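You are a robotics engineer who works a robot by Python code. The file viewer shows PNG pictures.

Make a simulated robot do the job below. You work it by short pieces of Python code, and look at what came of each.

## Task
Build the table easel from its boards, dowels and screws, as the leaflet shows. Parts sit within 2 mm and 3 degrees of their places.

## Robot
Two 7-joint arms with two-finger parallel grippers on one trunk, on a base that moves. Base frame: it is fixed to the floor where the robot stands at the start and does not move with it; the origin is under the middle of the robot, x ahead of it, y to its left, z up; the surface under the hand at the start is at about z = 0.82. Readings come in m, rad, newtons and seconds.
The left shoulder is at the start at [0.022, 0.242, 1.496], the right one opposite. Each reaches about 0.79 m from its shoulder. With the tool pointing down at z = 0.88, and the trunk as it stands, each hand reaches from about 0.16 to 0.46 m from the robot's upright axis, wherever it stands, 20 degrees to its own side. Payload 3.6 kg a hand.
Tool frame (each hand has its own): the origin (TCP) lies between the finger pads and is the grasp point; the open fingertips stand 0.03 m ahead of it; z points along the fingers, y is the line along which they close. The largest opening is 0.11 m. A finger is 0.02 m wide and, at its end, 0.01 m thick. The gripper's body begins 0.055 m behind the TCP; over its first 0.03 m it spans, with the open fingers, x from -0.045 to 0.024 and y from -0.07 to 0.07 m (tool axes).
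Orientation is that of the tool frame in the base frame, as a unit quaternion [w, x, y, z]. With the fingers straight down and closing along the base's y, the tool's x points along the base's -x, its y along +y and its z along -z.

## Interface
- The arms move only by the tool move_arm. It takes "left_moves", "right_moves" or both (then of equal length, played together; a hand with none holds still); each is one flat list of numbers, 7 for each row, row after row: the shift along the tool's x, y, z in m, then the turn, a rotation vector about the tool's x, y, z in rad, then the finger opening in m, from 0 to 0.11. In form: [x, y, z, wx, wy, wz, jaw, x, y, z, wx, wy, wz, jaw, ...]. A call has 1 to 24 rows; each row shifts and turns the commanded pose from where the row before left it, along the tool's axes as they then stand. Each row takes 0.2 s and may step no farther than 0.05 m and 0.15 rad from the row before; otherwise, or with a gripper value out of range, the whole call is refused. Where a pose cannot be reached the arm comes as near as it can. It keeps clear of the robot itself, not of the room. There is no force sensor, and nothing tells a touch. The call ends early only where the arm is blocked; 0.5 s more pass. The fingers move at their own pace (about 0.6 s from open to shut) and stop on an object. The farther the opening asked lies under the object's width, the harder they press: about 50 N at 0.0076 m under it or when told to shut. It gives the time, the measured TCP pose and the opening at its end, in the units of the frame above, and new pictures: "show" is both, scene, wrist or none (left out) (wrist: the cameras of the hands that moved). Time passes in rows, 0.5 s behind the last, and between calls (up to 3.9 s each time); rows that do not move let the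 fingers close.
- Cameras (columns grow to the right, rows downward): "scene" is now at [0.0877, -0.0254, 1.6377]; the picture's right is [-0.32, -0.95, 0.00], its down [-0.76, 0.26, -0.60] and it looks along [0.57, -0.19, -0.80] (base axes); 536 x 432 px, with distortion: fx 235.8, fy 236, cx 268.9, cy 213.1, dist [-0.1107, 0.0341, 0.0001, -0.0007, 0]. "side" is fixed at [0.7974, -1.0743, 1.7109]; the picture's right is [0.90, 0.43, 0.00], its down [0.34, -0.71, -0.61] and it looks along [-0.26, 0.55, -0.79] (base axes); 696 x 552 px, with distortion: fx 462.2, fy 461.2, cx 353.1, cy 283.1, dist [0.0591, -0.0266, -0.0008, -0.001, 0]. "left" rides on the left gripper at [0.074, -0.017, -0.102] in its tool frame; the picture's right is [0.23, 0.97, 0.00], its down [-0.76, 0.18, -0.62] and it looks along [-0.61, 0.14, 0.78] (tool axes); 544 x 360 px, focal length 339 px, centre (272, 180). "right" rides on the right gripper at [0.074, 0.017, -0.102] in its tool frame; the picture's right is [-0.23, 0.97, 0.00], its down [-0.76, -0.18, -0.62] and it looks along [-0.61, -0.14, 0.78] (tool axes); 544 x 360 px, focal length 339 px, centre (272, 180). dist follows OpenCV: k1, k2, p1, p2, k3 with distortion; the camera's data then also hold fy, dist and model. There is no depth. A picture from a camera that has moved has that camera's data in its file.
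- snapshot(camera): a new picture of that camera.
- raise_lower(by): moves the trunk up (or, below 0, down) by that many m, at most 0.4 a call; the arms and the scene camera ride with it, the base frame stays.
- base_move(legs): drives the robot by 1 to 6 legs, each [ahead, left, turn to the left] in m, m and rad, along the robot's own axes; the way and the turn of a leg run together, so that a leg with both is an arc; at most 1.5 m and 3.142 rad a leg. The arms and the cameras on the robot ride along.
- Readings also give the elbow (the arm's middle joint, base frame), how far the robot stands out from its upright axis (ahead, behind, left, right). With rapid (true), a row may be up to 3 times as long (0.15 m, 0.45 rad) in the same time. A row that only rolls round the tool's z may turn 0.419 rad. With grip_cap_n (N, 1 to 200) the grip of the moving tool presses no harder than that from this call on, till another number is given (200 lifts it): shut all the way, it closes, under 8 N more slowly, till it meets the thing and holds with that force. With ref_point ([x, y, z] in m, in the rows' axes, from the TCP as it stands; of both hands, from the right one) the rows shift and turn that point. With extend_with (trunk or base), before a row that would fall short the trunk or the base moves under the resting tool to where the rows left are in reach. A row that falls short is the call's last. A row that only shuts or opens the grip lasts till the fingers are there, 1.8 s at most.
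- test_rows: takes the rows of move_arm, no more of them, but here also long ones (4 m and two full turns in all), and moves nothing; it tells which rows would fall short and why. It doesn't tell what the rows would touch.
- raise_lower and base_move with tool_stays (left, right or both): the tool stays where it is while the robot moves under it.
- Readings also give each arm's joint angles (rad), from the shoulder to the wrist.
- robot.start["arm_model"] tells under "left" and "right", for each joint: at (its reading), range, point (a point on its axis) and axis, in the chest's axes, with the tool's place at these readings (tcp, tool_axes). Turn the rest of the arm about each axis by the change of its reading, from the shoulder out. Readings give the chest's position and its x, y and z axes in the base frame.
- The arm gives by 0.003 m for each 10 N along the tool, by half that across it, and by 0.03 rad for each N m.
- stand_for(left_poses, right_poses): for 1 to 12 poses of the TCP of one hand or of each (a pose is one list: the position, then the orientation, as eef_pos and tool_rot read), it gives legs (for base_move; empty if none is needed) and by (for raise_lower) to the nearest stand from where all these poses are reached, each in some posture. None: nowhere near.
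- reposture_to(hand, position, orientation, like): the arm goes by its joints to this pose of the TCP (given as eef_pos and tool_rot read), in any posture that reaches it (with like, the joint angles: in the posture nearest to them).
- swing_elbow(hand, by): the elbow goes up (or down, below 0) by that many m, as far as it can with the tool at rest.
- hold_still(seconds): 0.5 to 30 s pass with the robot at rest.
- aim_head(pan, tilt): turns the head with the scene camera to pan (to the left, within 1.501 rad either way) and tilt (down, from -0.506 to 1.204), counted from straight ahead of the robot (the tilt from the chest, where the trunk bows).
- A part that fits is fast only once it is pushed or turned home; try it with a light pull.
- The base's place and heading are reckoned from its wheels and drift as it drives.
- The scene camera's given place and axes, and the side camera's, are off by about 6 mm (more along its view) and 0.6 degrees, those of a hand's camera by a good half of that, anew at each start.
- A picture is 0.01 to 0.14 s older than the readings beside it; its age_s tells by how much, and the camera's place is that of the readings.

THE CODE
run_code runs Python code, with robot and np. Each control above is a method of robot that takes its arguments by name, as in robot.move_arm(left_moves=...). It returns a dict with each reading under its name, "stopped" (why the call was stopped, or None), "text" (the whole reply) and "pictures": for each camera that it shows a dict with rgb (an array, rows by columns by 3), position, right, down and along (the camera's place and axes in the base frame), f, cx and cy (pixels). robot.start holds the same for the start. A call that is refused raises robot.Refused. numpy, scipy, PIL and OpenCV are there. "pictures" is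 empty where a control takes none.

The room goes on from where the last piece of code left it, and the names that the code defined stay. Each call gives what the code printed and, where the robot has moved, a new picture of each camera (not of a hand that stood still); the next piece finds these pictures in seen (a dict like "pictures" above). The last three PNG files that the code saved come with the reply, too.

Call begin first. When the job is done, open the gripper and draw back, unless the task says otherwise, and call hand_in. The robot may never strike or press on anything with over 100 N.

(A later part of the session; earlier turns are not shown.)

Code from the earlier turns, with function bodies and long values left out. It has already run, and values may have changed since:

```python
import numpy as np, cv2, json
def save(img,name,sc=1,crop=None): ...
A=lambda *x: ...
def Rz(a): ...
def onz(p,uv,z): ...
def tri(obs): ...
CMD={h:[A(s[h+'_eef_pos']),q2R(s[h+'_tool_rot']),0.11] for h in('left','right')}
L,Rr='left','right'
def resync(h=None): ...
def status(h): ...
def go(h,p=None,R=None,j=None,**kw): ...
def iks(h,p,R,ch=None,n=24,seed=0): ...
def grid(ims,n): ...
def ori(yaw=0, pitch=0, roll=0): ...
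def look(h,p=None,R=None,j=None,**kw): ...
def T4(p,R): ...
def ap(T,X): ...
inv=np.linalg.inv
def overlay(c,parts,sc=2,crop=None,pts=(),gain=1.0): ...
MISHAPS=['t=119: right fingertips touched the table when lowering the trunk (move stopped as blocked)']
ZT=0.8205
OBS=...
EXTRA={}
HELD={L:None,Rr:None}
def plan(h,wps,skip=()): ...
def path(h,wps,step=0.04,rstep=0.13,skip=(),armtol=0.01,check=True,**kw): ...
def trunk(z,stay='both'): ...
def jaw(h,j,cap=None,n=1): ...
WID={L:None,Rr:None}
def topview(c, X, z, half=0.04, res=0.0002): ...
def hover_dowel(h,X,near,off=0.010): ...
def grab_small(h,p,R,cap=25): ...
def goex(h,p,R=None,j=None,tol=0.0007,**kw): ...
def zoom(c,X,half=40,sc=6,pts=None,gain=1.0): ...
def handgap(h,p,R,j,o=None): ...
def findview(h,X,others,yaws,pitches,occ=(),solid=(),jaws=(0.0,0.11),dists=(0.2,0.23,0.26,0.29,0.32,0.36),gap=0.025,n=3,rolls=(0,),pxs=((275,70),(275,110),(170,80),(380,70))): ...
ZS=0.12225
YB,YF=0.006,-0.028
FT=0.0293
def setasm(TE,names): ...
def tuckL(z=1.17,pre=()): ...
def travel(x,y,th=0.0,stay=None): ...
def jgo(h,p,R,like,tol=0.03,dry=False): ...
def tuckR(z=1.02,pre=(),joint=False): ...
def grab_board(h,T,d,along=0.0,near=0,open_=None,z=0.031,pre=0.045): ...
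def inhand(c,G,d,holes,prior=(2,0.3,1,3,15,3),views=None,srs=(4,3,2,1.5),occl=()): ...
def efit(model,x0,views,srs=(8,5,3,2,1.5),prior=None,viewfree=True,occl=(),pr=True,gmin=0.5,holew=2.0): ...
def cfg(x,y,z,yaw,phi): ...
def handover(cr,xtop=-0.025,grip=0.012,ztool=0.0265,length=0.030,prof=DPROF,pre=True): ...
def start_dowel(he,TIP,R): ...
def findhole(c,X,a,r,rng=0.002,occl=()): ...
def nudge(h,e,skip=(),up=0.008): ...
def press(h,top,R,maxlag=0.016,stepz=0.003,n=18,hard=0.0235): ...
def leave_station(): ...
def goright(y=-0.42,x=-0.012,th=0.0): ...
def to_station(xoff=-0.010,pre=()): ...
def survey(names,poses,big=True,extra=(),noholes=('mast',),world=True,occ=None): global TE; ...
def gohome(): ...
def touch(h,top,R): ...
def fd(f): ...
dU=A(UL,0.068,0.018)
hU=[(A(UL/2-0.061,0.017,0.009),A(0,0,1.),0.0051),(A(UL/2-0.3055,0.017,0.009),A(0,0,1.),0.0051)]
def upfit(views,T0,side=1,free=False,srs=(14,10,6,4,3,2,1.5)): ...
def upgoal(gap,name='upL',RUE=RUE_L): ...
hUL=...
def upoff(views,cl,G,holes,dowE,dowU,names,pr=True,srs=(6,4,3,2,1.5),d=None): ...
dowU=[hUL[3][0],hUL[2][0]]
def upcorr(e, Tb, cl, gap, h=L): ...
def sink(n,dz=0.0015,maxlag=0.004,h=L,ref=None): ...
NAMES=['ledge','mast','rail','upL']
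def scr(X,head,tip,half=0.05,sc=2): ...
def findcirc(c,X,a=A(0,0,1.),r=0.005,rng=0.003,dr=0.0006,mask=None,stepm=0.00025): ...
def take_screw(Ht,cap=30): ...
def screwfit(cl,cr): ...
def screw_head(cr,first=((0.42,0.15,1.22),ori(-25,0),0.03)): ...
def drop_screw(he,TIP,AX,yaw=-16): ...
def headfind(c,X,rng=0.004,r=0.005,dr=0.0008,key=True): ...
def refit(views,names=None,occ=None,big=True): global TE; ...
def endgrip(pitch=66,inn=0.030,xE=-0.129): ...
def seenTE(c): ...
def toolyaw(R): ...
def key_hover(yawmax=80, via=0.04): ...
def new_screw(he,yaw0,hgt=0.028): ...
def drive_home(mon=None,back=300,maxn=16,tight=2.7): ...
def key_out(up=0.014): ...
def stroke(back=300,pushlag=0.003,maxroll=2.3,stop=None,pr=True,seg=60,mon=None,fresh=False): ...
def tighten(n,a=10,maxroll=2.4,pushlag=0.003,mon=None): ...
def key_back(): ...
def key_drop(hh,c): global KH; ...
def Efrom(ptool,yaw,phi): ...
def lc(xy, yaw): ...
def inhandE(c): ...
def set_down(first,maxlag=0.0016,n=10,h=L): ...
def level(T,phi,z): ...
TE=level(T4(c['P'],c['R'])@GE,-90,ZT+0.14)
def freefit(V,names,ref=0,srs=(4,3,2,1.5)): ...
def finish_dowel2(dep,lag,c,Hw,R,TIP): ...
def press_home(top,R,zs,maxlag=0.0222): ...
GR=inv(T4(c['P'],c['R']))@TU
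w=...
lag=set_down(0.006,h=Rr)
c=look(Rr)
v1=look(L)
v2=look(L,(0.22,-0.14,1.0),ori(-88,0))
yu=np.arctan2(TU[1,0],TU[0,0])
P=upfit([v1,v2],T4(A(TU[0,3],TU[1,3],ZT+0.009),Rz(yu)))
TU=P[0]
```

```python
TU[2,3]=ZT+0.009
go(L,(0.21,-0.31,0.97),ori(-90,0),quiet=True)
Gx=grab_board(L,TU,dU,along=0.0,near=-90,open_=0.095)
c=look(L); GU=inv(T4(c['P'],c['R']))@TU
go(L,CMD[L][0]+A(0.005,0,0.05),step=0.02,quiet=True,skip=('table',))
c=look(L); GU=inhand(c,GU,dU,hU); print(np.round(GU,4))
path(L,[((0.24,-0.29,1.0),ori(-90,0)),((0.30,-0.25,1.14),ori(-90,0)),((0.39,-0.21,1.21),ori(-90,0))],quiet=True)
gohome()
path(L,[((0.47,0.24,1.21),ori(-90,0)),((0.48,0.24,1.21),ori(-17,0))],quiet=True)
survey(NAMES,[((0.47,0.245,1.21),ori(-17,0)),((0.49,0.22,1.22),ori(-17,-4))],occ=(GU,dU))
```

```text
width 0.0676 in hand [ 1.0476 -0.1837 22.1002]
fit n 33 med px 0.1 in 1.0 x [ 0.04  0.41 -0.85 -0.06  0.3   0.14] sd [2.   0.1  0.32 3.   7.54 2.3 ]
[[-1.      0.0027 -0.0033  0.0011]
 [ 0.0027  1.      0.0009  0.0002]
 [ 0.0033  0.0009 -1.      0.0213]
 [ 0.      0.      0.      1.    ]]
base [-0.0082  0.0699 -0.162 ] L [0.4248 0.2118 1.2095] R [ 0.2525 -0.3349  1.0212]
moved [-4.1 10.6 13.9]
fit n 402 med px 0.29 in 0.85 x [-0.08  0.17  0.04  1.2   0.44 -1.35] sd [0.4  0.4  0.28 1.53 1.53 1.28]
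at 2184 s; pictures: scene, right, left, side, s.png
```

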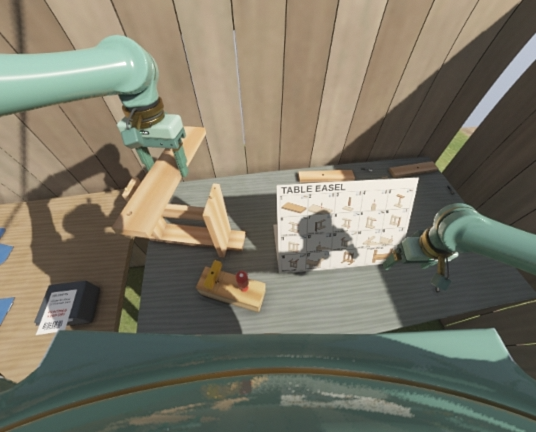

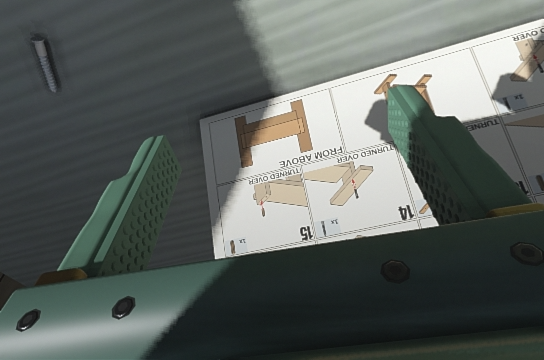

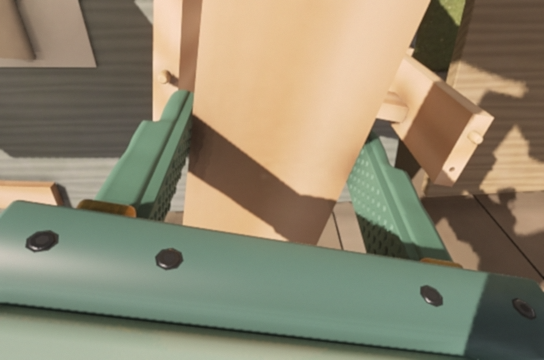

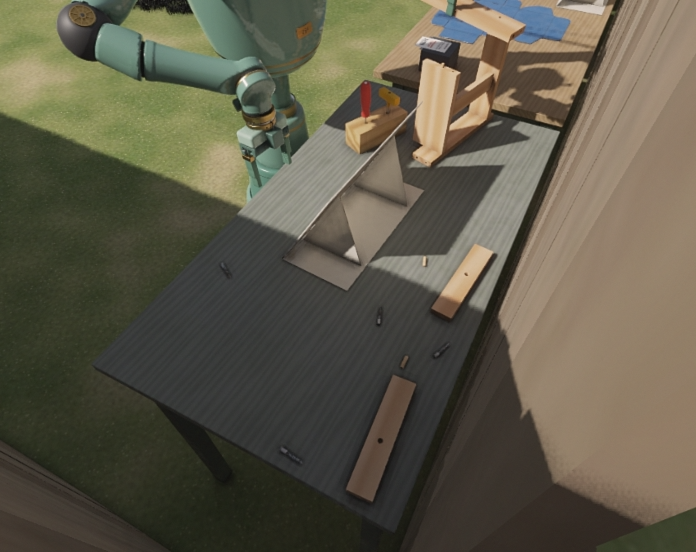

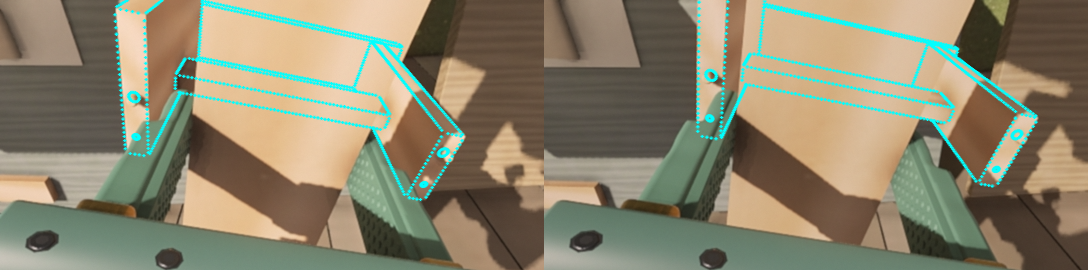

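```python
RUE_R=np.array([[0,0,1.],[0,1.,0],[-1.,0,0]])
dowE=[A(0.122,YF,ZS),A(0.122,YF,-ZS)]
Tt=upgoal(0.05,'upR',RUE_R)@inv(GU); print(toolyaw(Tt[:3,:3]))
path(L,[((0.50,0.235,1.21),ori(-107,0)),(Tt[:3,3],Tt[:3,:3])],quiet=True)
Tt=upgoal(0.022,'upR',RUE_R)@inv(GU); SK=tuple(EXTRA)
cl=goex(L,Tt[:3,3],Tt[:3,:3],skip=SK); status(L)
Tu=upgoal(0.022,'upR',RUE_R)
oth=[(CMD[L][0]+A(0,0,-0.022),CMD[L][1],0.068),(CMD[L][0],CMD[L][1],0.068)]
for k in (1,0):
    D=ap(TE,dowE[k]); Xs=np.array([D+A(0,0,0.008),D+A(0,0,0.04)])
    print(k); o=findview(Rr,Xs,oth,yaws=(15,25,35,50,65),pitches=(55,62,70,78),solid=[(Tu,dU)],jaws=(0.11,),n=6,pxs=((275,110),(275,150),(200,120),(350,120)),dists=(0.22,0.26,0.30,0.34,0.38))
```

```text
-106.62471599033964
left t 2190.3 p [0.5408 0.2305 1.1362] err mm [-0.5898 -1.5883  0.6207] rot deg [ 0.17 -0.16  0.12] w 0.0675 q [ 1.36  0.73 -1.48  1.45  1.96 -1.79 -0.4 ]
1
[0.4394 0.0454 1.1168] 0.11 (35, 62, 0, (350, 120), 0.22, np.float64(0.035), 0.168)
[0.441  0.0465 1.1283] 0.11 (35, 55, 0, (350, 120), 0.22, np.float64(0.034), np.float64(0.172))
[0.4268 0.0571 1.1283] 0.11 (25, 55, 0, (350, 120), 0.22, 0.032, np.float64(0.176))
[0.4391 0.0452 1.1034] 0.11 (35, 70, 0, (350, 120), 0.22, 0.031, 0.14)
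[0.4148 0.0699 1.1283] 0.11 (15, 55, 0, (350, 120), 0.22, 0.028, 0.172)
[0.4251 0.0563 1.1168] 0.11 (25, 62, 0, (350, 120), 0.22, 0.027, 0.152)
0
[0.3999 0.29   1.0931] 0.11 (50, 78, 0, (200, 120), 0.3, np.float64(0.031), 0.072)
[0.3996 0.2897 1.1161] 0.11 (50, 70, 0, (200, 120), 0.3, np.float64(0.027), 0.116)
[0.3706 0.2603 1.1122] 0.11 (15, 62, 0, (350, 120), 0.34, 0.057, 0.154)
[0.372  0.2607 1.0823] 0.11 (15, 70, 0, (350, 120), 0.34, 0.053, 0.121)
[0.3604 0.2902 1.1057] 0.11 (25, 70, 0, (275, 110), 0.34, np.float64(0.071), 0.136)
[0.3625 0.2912 1.0756] 0.11 (25, 78, 0, (275, 110), 0.34, np.float64(0.075), 0.106)
at 2190 s; pictures: scene, left, side
```

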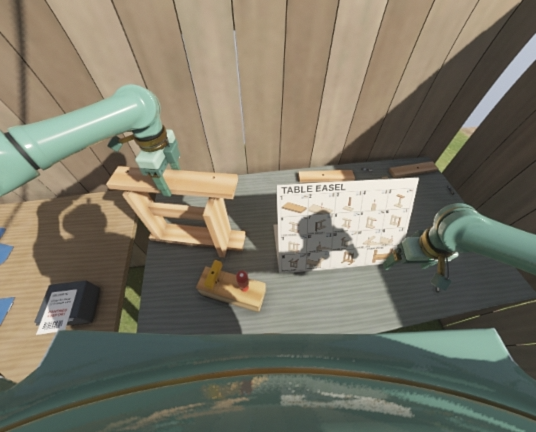

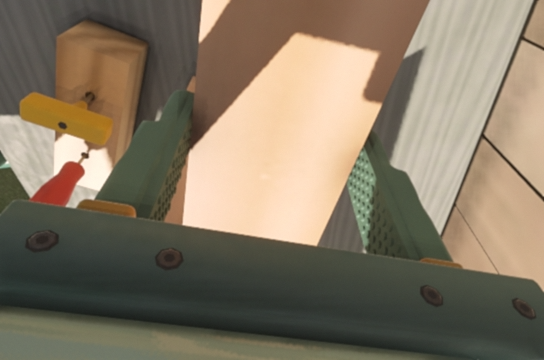

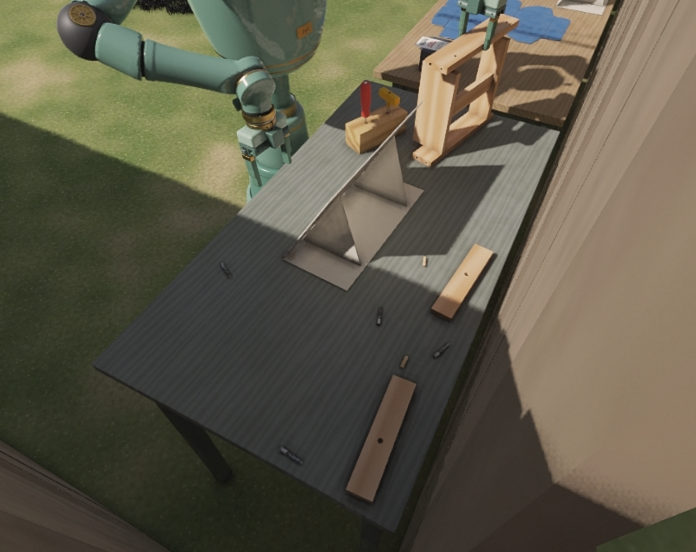

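```python
EXTRA['held']=(Tu,dU)
VP=[((0.43,0.0,1.125),ori(56,62)),((0.385,0.08,1.125),ori(22,60)),((0.365,0.24,1.125),ori(27,60))]
w=[((0.29,-0.22,1.05),ori(35,15),0.11),((0.35,-0.07,1.13),ori(45,55))]
plan(Rr,w+VP); print([round(handgap(Rr,A(*p),R,0.11),3) for p,R in VP])
path(Rr,w,quiet=True)
V=[look(Rr,p,R) for p,R in VP]
cl=look(L)
e,M,Tb,Te=upoff(V,cl,GU,hUL,dowE,dowU,NAMES)
save(grid([overlay(v,M,sc=2,crop=(0,0,544,270)) for v in V],1),'a.png')
for i in range(3):
    upoff([V[j] for j in range(3) if j!=i],cl,GU,hUL,dowE,dowU,NAMES)
```

```text
hand {'leaflet': 0.028, 'ledge': 0.026, 'held': 0.028} arm {} q [ 0.25 -0.31 -1.16  1.61 -0.1  -1.28  0.96] True | every row is in reach
[np.float64(0.174), np.float64(0.113), np.float64(0.077)]
fit n 737 med px 0.12 in 0.95 x [ 0.15 -0.94  0.17  1.42  1.2   3.12  0.04 -0.67 -0.65 -0.04  0.38  0.07] sd [0.5  0.43 0.28 1.13 3.01 1.72 0.36 0.35 0.27 1.1  1.17 1.15]
dowel base - hole, mm [array([ -0.39,   1.14, -22.69]), array([ -0.06,   1.05, -23.63])]
fit n 545 med px 0.09 in 0.95 x [-0.97 -1.05  0.48  0.99  0.72  0.57 -0.09 -0.56 -0.36 -0.25  0.41  0.32] sd [0.89 0.46 0.31 1.33 3.52 2.76 0.41 0.37 0.3  1.14 1.18 1.25]
dowel base - hole, mm [array([  0.23,   1.45, -22.69]), array([  1.22,   1.16, -23.64])]
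fit n 460 med px 0.11 in 0.94 x [ 1.02 -0.46  0.29  2.68  0.67  1.47 -0.1  -0.95 -0.54  0.12  0.35 -0.55] sd [0.97 0.86 0.32 1.43 3.63 2.42 0.43 0.43 0.31 1.19 1.23 1.54]
dowel base - hole, mm [array([ -1.55,   0.38, -22.87]), array([ -0.98,   0.21, -23.51])]
fit n 454 med px 0.16 in 0.93 x [ 0.28 -0.85 -0.52  0.28  1.87  3.1   0.49 -0.34  0.04 -0.96  0.45  0.51] sd [0.55 0.48 0.36 1.37 3.09 2.05 0.46 0.45 0.34 1.31 1.39 1.36]
dowel base - hole, mm [array([ -0.11,   1.51, -21.27]), array([  0.32,   1.38, -22.29])]
at 2202 s; pictures: scene, right, side, a.png
```

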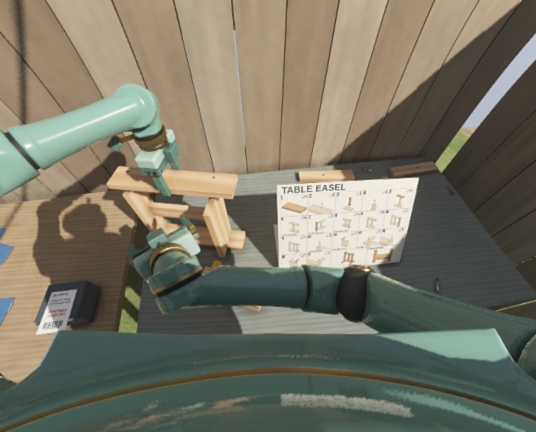

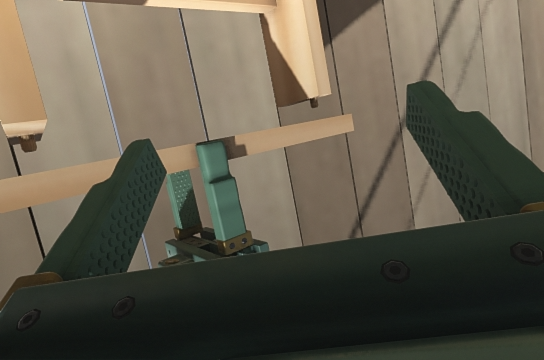

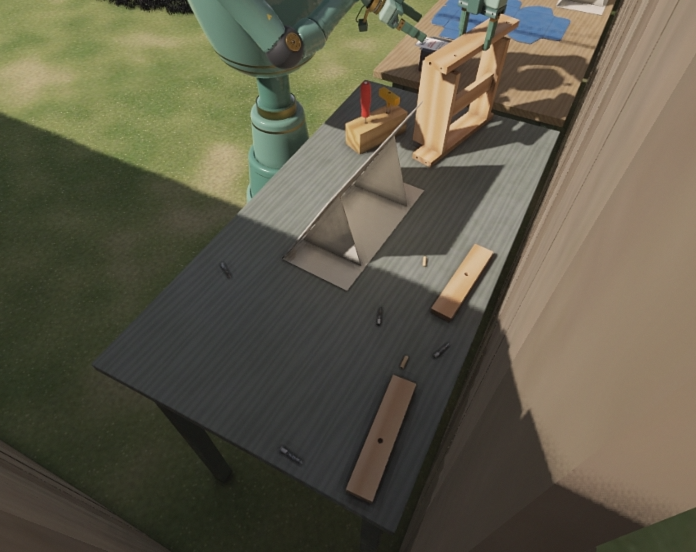

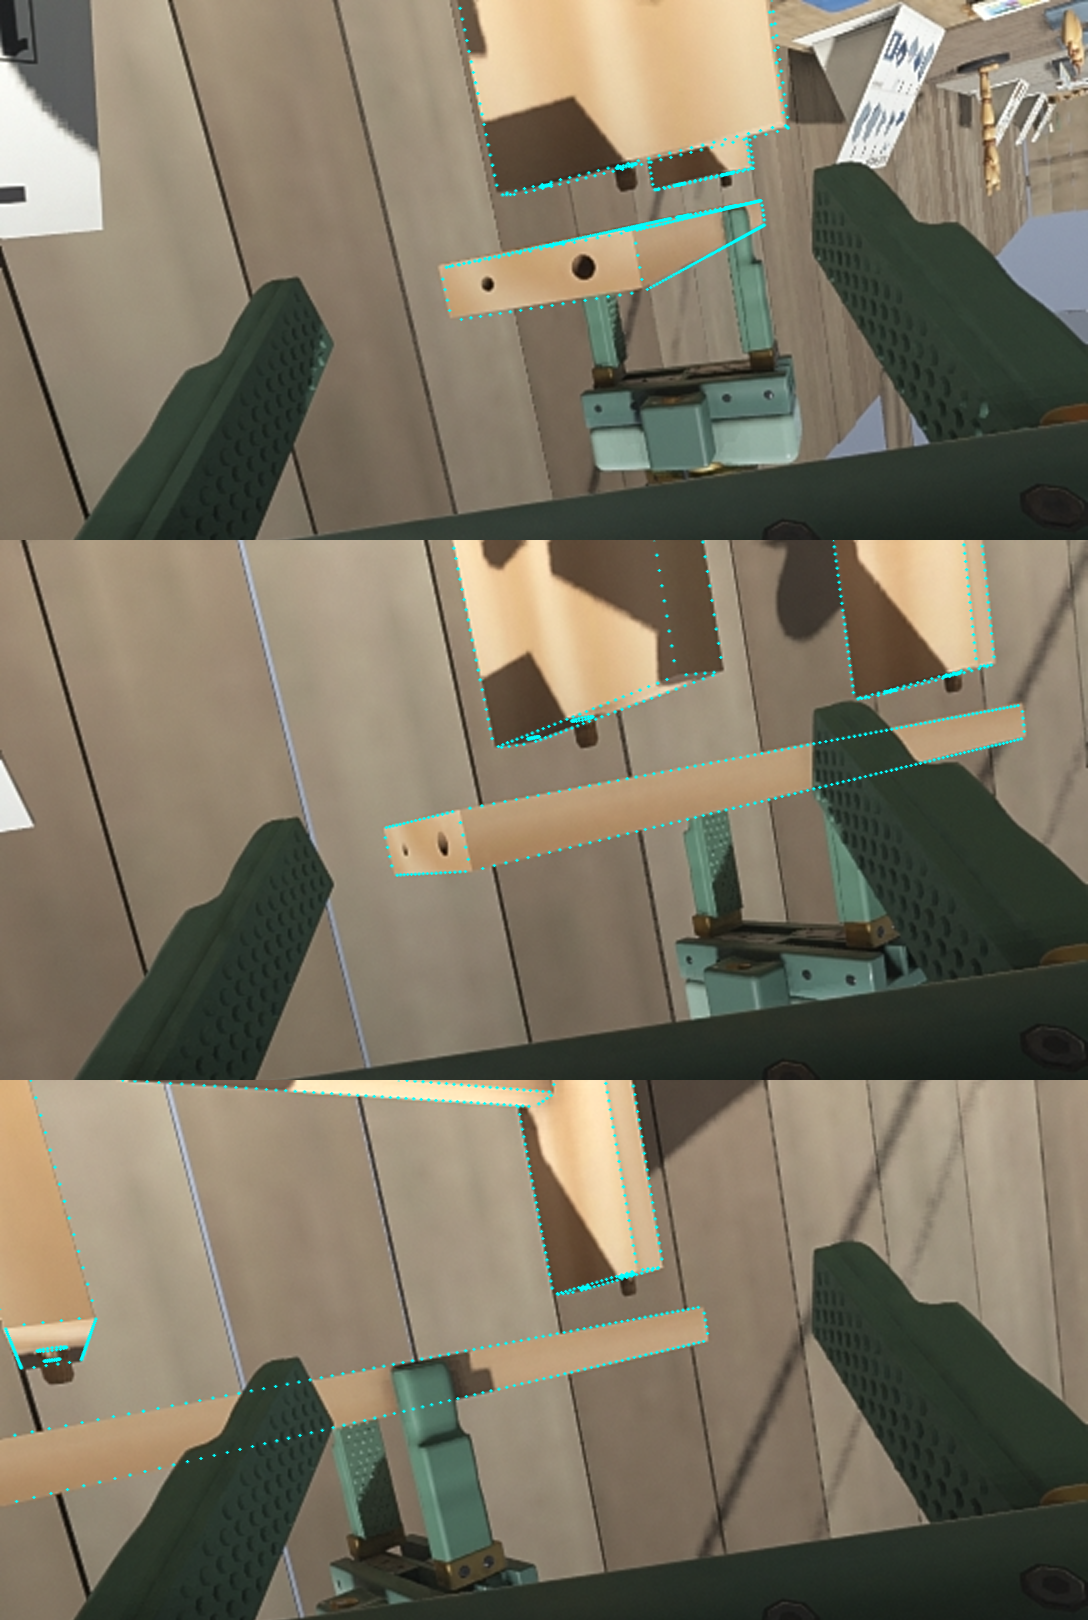

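```python
import inspect
print(EXTRA.keys(), list(OBS.keys()), NAMES, WID, {k:(None if v is None else np.shape(v)) for k,v in HELD.items()})
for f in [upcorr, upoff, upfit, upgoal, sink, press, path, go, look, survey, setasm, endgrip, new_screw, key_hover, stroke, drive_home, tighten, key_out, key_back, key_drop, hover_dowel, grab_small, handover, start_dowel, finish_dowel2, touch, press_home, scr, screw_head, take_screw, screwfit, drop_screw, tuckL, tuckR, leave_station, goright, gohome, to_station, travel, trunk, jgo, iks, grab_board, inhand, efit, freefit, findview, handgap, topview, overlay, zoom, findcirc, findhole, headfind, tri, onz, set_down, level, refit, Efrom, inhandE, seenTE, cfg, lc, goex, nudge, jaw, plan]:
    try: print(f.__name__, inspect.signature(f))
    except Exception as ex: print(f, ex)
print(e)
```

```text
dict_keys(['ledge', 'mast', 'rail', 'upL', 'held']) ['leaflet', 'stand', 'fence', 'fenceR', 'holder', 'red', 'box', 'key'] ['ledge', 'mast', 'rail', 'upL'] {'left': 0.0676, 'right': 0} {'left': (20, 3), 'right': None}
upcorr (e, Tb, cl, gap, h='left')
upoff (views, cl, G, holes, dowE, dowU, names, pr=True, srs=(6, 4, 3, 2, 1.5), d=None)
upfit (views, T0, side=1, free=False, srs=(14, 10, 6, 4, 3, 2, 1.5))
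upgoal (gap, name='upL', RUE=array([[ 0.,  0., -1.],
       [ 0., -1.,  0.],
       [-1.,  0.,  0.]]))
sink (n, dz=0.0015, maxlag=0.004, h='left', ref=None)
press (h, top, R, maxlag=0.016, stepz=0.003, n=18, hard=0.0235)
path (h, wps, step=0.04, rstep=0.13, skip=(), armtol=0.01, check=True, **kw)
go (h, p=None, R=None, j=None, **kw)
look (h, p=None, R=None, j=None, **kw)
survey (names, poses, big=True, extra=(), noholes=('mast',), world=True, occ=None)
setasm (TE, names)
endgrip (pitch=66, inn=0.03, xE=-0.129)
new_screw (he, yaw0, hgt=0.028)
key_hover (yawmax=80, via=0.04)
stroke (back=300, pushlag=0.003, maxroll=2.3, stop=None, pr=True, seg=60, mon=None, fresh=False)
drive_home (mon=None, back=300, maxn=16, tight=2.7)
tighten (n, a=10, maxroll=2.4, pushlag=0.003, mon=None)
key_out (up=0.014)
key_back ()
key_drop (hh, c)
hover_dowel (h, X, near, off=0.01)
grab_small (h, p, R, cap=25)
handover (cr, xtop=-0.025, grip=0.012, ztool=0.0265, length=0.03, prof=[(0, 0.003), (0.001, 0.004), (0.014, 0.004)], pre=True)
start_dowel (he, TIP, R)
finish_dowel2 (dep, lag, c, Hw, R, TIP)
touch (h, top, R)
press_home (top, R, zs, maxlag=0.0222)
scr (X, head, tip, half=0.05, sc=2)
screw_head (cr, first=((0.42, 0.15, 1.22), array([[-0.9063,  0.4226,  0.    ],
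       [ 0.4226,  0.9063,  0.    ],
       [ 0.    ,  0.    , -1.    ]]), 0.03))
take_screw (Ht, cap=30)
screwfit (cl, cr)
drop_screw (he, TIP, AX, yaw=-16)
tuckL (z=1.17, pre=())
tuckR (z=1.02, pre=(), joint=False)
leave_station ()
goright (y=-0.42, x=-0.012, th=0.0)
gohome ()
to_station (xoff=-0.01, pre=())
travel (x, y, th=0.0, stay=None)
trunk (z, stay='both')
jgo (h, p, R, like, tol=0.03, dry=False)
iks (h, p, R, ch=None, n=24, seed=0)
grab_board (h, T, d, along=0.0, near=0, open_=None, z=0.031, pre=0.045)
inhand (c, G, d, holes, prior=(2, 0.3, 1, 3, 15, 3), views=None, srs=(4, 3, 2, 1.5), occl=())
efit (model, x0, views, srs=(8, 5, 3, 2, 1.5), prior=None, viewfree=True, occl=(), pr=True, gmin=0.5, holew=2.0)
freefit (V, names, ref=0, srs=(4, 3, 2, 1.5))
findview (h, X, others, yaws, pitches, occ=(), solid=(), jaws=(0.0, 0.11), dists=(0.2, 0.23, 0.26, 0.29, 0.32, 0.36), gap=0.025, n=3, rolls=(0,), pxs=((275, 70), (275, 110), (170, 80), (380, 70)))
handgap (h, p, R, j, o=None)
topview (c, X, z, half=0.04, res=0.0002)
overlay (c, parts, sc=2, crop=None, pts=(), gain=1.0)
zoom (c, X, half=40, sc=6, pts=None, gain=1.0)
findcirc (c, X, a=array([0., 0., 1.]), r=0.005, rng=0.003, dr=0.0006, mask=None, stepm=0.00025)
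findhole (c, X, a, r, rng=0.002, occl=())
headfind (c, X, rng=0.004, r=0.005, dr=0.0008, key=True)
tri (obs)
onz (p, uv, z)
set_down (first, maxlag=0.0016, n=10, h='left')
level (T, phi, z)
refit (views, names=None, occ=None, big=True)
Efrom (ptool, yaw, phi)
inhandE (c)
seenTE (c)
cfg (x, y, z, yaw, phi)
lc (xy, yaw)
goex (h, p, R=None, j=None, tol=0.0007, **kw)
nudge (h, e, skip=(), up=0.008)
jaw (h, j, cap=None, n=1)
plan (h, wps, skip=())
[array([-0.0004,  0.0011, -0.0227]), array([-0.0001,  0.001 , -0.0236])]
at 2202 s; pictures: none, as the robot has not moved
```

```python
EXTRA.pop('held',None)
SK=tuple(EXTRA)
p,R=upcorr(e,Tb,cl,0.013)
print(p, toolyaw(R), CMD[L][0] if isinstance(CMD[L],tuple) else CMD[L])
path(L,[(p+A(0,0,.008),R),(p,R)],step=.008,skip=SK)
status(L)
V=[]
for (pp,RR) in VP[::-1]:
    c=look(Rr,A(*pp),RR)
    V.append(c)
cl=look(L)
e,M,Tb,Te=upoff(V,cl,GU,hUL,dowE,dowU,NAMES)
print(np.array(e)*1e3)
```

```text
corr mm [ -0.34   1.04 -10.14] deg 0.32
[0.541  0.2331 1.1254] -106.54440027001388 [array([0.5414, 0.2321, 1.1356]), array([[ 0.2861,  0.9582, -0.0001],
       [ 0.9582, -0.2861, -0.0035],
       [-0.0033,  0.0009, -1.    ]]), 0.0]
left t 2202.6 p [0.5419 0.234  1.1265] err mm [0.8532 0.8967 1.0643] rot deg [-0.14  0.14 -0.28] w 0.0675 q [ 1.34  0.72 -1.48  1.44  1.95 -1.77 -0.43]
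left t 2202.6 p [0.5419 0.234  1.1265] err mm [0.8532 0.8967 1.0643] rot deg [-0.14  0.14 -0.28] w 0.0675 q [ 1.34  0.72 -1.48  1.44  1.95 -1.77 -0.43]
fit n 745 med px 0.13 in 0.96 x [-0.29 -2.2  -0.16  0.16  0.9   2.61  0.2  -0.72 -0.73 -0.3   0.65  0.45] sd [0.48 0.41 0.27 1.05 2.72 1.73 0.37 0.36 0.27 1.1  1.17 1.17]
dowel base - hole, mm [array([  0.38,   0.25, -12.88]), array([  0.64,   0.17, -12.78])]
[[  0.3773   0.2469 -12.8837]
 [  0.639    0.1694 -12.7754]]
at 2208 s; pictures: scene, right, left, side
```

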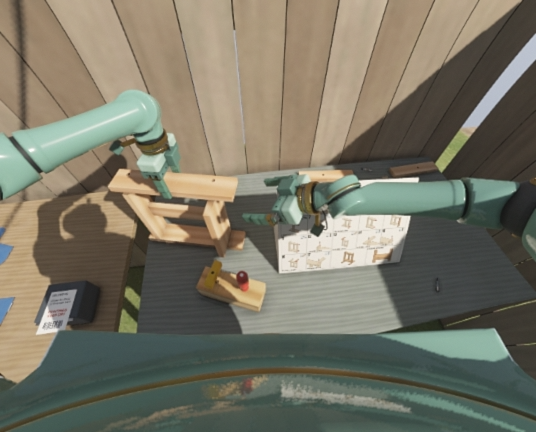

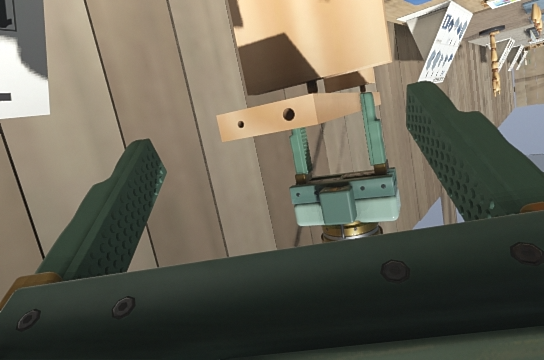

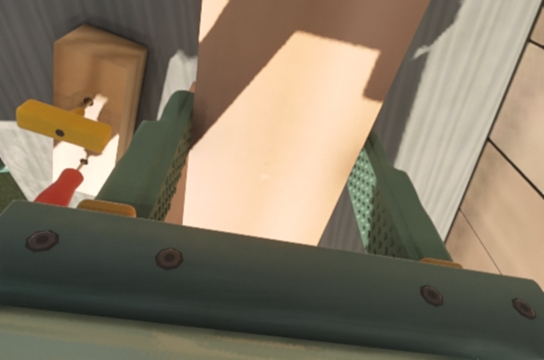

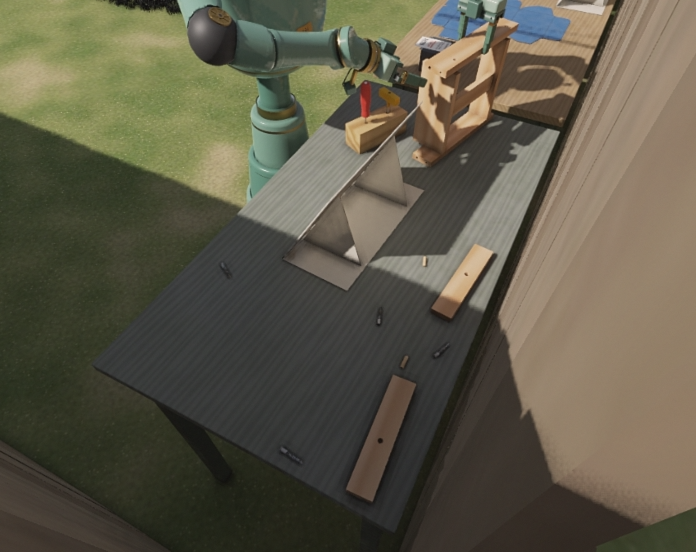

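```python
p,R=upcorr(e,Tb,cl,0.0128)
path(L,[(p,R)],step=.008,skip=SK)
ref=sink(8,maxlag=.004)
status(L)
c=look(Rr)
```

```text
corr mm [0.48 0.25 0.  ] deg 0.11
left t 2208.1 p [0.5434 0.2323 1.1262] err mm [ 1.8288 -1.0799  0.7638] rot deg [-0.06  0.37 -0.34] w 0.0675 q [ 1.34  0.72 -1.48  1.43  1.95 -1.77 -0.43]
sink 1.9 lag -0.4 side [ 0.3 -0.1] rot mrad (E X,Y,Z) [-0.  -0.4  1. ]
sink 3.1 lag -0.1 side [ 0.4 -0.3] rot mrad (E X,Y,Z) [-0.3 -0.1  0.5]
sink 5.8 lag -1.3 side [0.5 0.2] rot mrad (E X,Y,Z) [-0.2 -0.5  1. ]
sink 6.1 lag -0.1 side [0.  0.4] rot mrad (E X,Y,Z) [-0.8 -0.6 -0.3]
sink 5.9 lag 1.6 side [-0.8 -0.2] rot mrad (E X,Y,Z) [-0.8  0.6 -1.2]
sink 5.0 lag 4.0 side [0.3 0.4] rot mrad (E X,Y,Z) [-0.4 -1.3 -0.6]
sink 5.0 lag 5.5 side [0.2 0.4] rot mrad (E X,Y,Z) [-0.4 -0.4  0.2]
left t 2212.0 p [0.5429 0.2334 1.1205] err mm [1.4227 0.0581 5.5638] rot deg [-0.06  0.37 -0.34] w 0.0675 q [ 1.33  0.72 -1.48  1.42  1.93 -1.76 -0.44]
at 2213 s; pictures: scene, left, side
```

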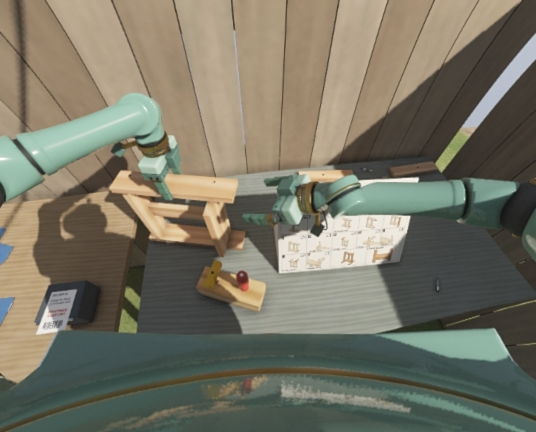

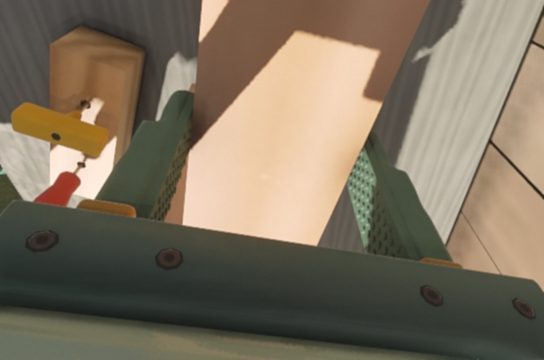

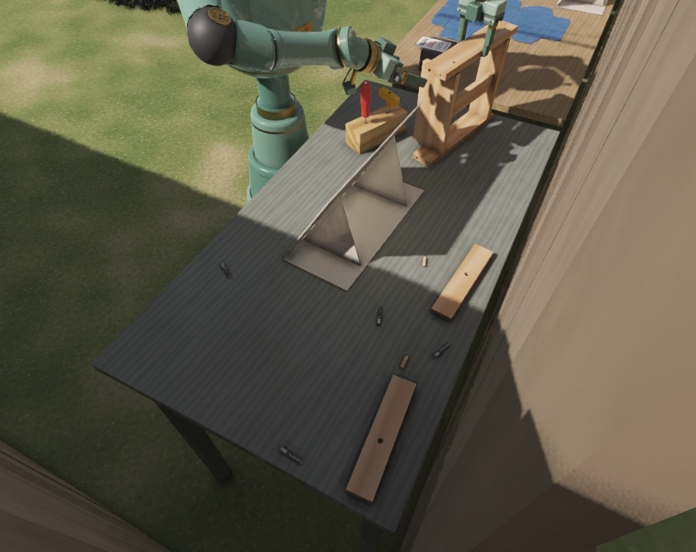

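```python
V=[]
for (pp,RR) in VP:
    c=look(Rr,A(*pp),RR)
    V.append(c)
cl=look(L)
e,M,Tb,Te=upoff(V,cl,GU,hUL,dowE,dowU,NAMES)
save(zoom(V[0],ap(Te,dowE[0]),half=40,sc=6),'a.png')
save(zoom(V[1],ap(Te,dowE[0]),half=40,sc=6),'b.png')
save(zoom(V[2],ap(Te,dowE[1]),half=40,sc=6),'c.png')
print(dowE)
```

```text
fit n 756 med px 0.13 in 0.89 x [-1.52 -1.67 -1.43  1.44  1.28  2.72 -0.23 -0.38 -0.6  -0.65  0.83 -0.15] sd [0.48 0.42 0.28 1.11 2.97 1.61 0.37 0.36 0.27 1.12 1.16 1.27]
dowel base - hole, mm [array([ 0.13,  0.24, -6.4 ]), array([ 0.24,  0.21, -6.02])]
[array([ 0.122 , -0.028 ,  0.1222]), array([ 0.122 , -0.028 , -0.1222])]
at 2218 s; pictures: scene, right, side, a.png, b.png, c.png
```

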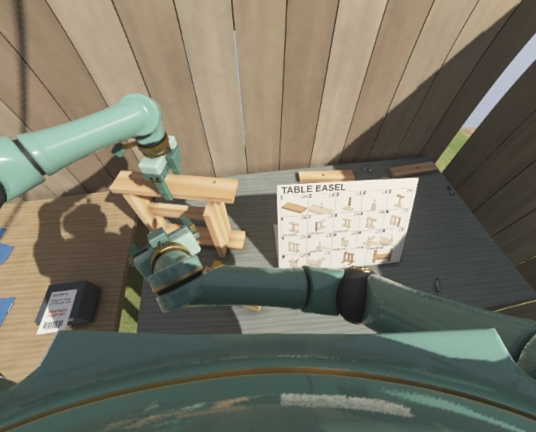

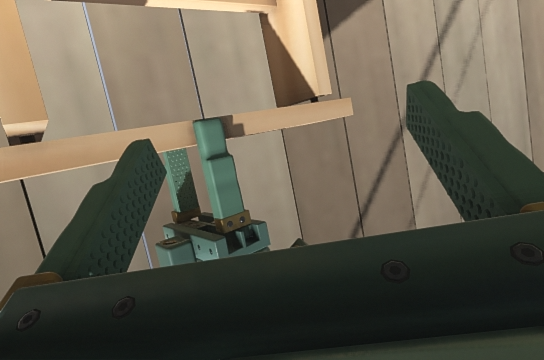

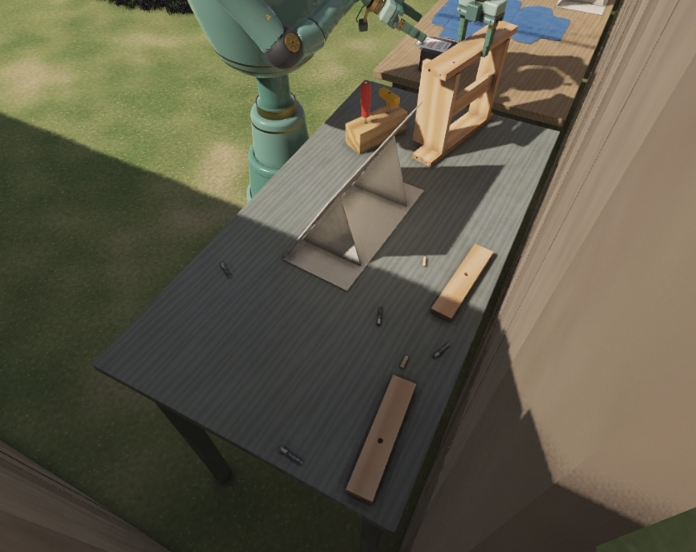

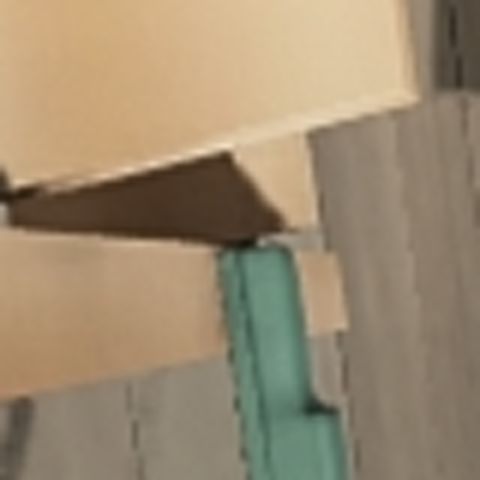

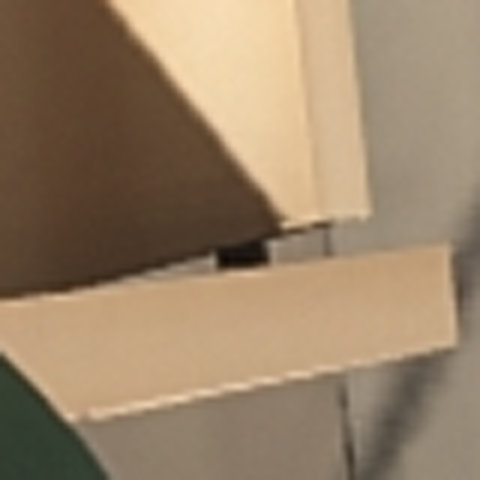

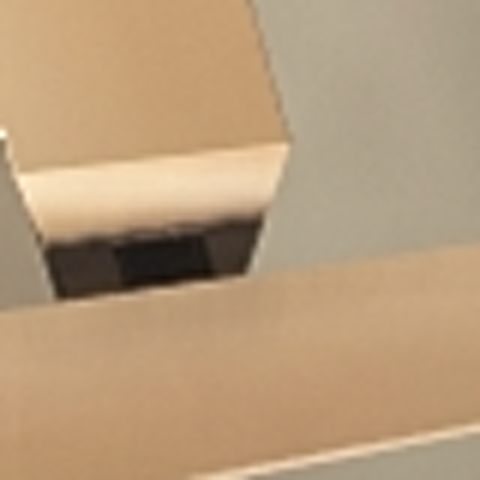

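```python
ref=sink(4,maxlag=.009,ref=ref)
status(L)
```

```text
sink 6.1 lag 5.9 side [-0.4 -0.1] rot mrad (E X,Y,Z) [-0.5  0.4 -1.9]
sink 6.6 lag 6.9 side [-0.4 -0.1] rot mrad (E X,Y,Z) [-0.6  0.5 -1.9]
sink 8.1 lag 6.9 side [-0.2 -0.1] rot mrad (E X,Y,Z) [-0.3 -0.3 -1.5]
sink 8.5 lag 8.0 side [-0.2 -0.2] rot mrad (E X,Y,Z) [-0.3 -0.3 -1.5]
left t 2219.3 p [0.542  0.2325 1.1173] err mm [ 0.4421 -0.863   8.3638] rot deg [-0.09  0.22 -0.34] w 0.0675 q [ 1.32  0.71 -1.48  1.42  1.92 -1.75 -0.44]
at 2219 s; pictures: scene, side
```

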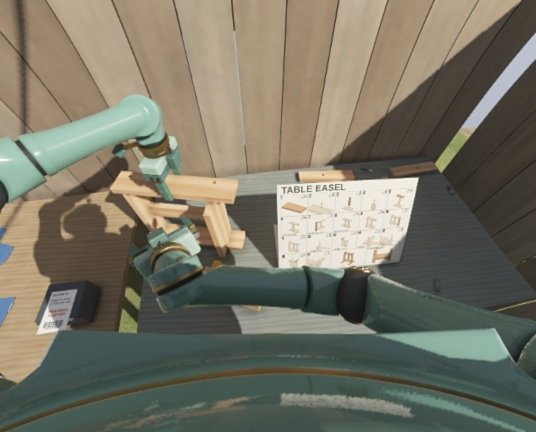

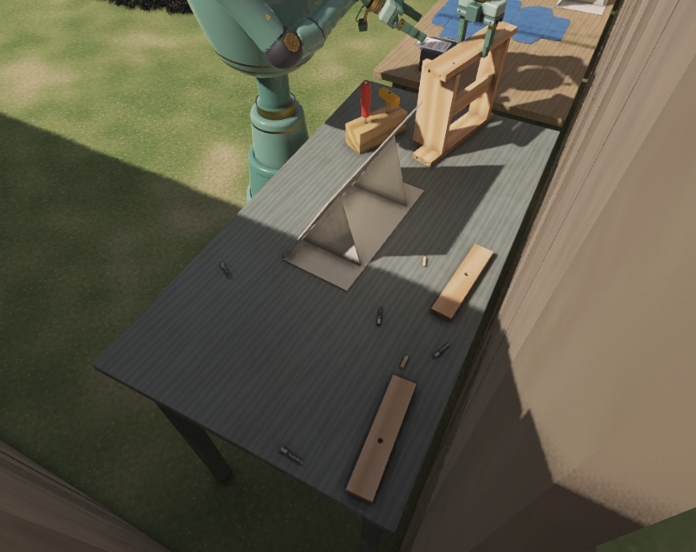

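```python
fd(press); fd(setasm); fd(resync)
pc,Rc=CMD[L][0].copy(),CMD[L][1].copy()
path(L,[(pc+A(0,0,0.0075),Rc)],skip=SK,check=False)
jaw(L,.10); WID[L]=0; HELD[L]=None
status(L)
pc=CMD[L][0].copy()
path(L,[(pc+A(0,0,0.05),Rc)],skip=SK,check=False)
TE=Te.copy()
NAMES=['ledge','mast','rail','upL','upR']
setasm(TE,NAMES); SK=tuple(EXTRA)
print(ap(TE,A(0.140,-0.025,0)), TE)
c=look(L)
```

```text
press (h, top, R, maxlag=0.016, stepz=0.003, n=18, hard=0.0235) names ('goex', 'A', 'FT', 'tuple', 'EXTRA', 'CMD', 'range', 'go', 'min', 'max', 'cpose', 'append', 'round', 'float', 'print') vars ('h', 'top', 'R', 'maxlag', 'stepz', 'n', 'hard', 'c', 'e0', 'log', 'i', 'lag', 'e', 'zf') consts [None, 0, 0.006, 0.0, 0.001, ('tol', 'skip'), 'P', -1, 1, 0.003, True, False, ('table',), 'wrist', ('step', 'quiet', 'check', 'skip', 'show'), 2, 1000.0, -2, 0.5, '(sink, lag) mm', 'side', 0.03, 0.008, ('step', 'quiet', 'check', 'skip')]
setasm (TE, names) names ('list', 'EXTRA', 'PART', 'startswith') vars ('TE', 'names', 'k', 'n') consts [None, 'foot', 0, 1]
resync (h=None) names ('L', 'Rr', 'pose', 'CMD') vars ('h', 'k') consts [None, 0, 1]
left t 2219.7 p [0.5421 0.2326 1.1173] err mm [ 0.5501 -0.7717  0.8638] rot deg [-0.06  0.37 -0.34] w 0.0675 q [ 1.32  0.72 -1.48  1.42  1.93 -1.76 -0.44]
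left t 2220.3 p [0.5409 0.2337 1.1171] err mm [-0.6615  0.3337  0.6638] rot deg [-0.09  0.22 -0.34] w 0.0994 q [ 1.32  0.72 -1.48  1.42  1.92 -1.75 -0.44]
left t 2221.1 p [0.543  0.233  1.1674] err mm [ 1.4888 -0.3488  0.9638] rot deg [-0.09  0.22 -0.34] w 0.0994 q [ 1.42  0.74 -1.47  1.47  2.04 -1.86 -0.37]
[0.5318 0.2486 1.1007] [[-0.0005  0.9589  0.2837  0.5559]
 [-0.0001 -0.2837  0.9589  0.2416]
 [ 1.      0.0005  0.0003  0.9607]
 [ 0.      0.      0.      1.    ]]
at 2222 s; pictures: scene, left, side
```

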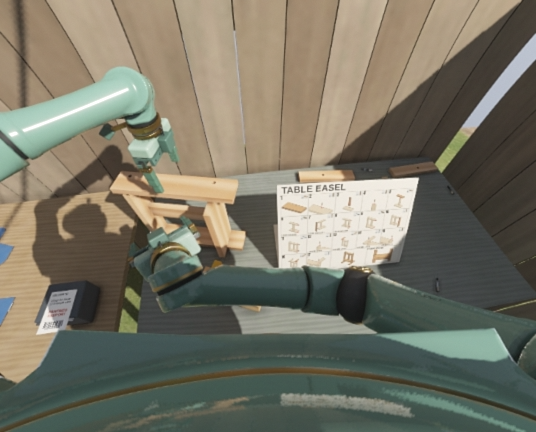

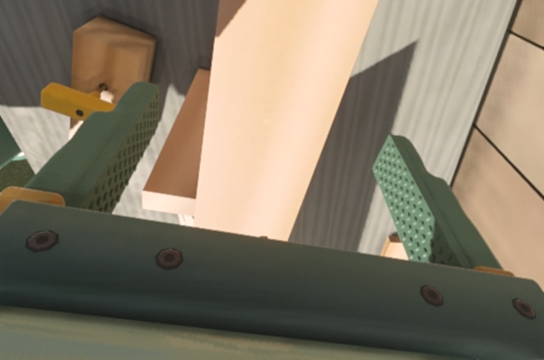

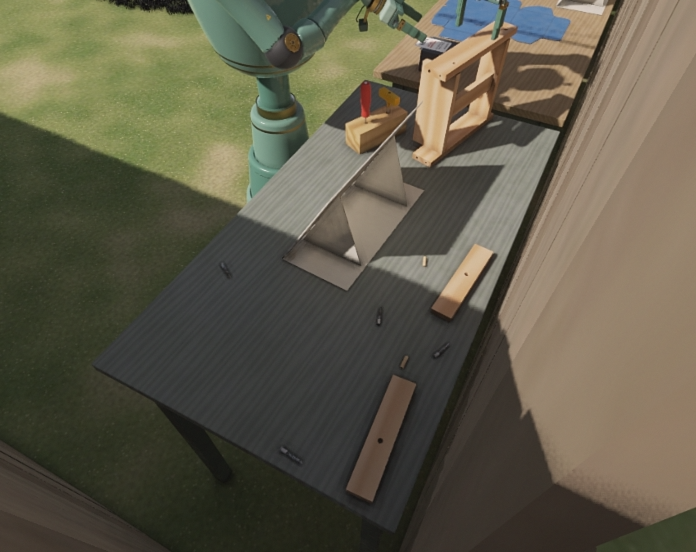

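```python
jaw(L,0.0)
top=ap(TE,A(0.140,-0.025,0))+A(0,0,0.004)
r=press(L,top,Rc,maxlag=0.018)
print(r, FT)
status(L)
```

```text
(sink, lag) mm [(2.3, -0.9), (0.9, 0.7), (0.9, 3.7), (1.1, 6.9), (0.7, 9.5), (-1.6, 10.2), (-1.3, 13.5), (-2.8, 15.0), (-3.6, 17.2), (-4.1, 19.7)] side [0.8 0.1]
1.100669956356938 0.0293
left t 2230.9 p [0.532  0.2477 1.1638] err mm [ 0.1758 -0.9159 -0.2328] rot deg [-0.12  0.06  0.23] w 0.0 q [ 1.43  0.8  -1.5   1.53  2.04 -1.83 -0.37]
at 2231 s; pictures: scene, left, side
```

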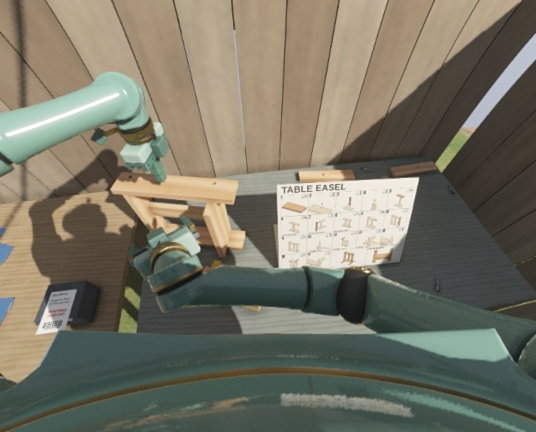

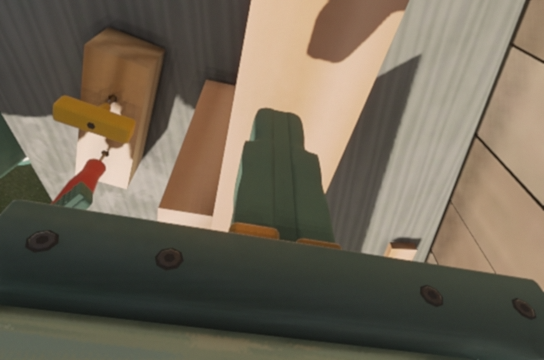

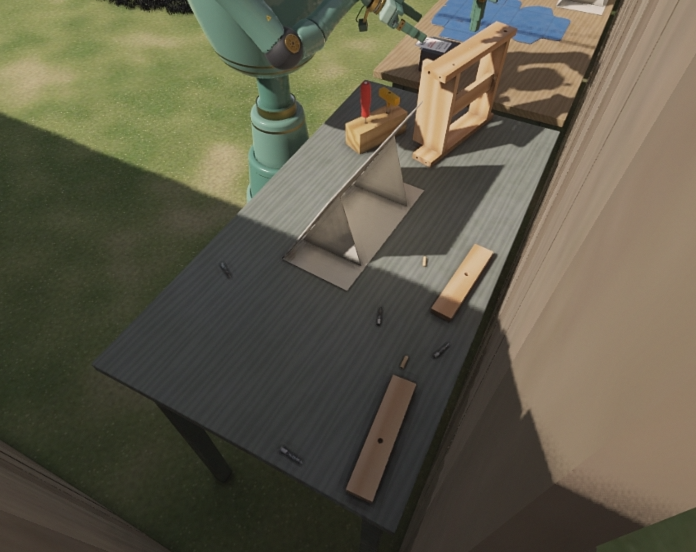

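```python
V=[]
for (pp,RR) in VP[::-1]:
    c=look(Rr,A(*pp),RR)
    V.append(c)
V=V[::-1]
save(zoom(V[1],ap(TE,dowE[0]),half=40,sc=6),'b.png')
save(zoom(V[2],ap(TE,dowE[1]),half=40,sc=6),'c.png')
save(zoom(V[0],ap(TE,dowE[1]),half=50,sc=6),'a.png')
r=freefit(V,NAMES)
```

```text
inliers 0.93
mast shift mm (E) [-0.3 -0.2  0. ] turn deg [-0.03  0.18 -1.52]
rail shift mm (E) [-0.1  0.7 -0.4] turn deg [-0.48 -0.1   0.14]
upL shift mm (E) [ 0. -0. -0.] turn deg [0. 0. 0.]
upR shift mm (E) [-0.2  0.6  0.1] turn deg [-0.24 -0.08 -0.02]
at 2236 s; pictures: scene, right, side, b.png, c.png, a.png
```

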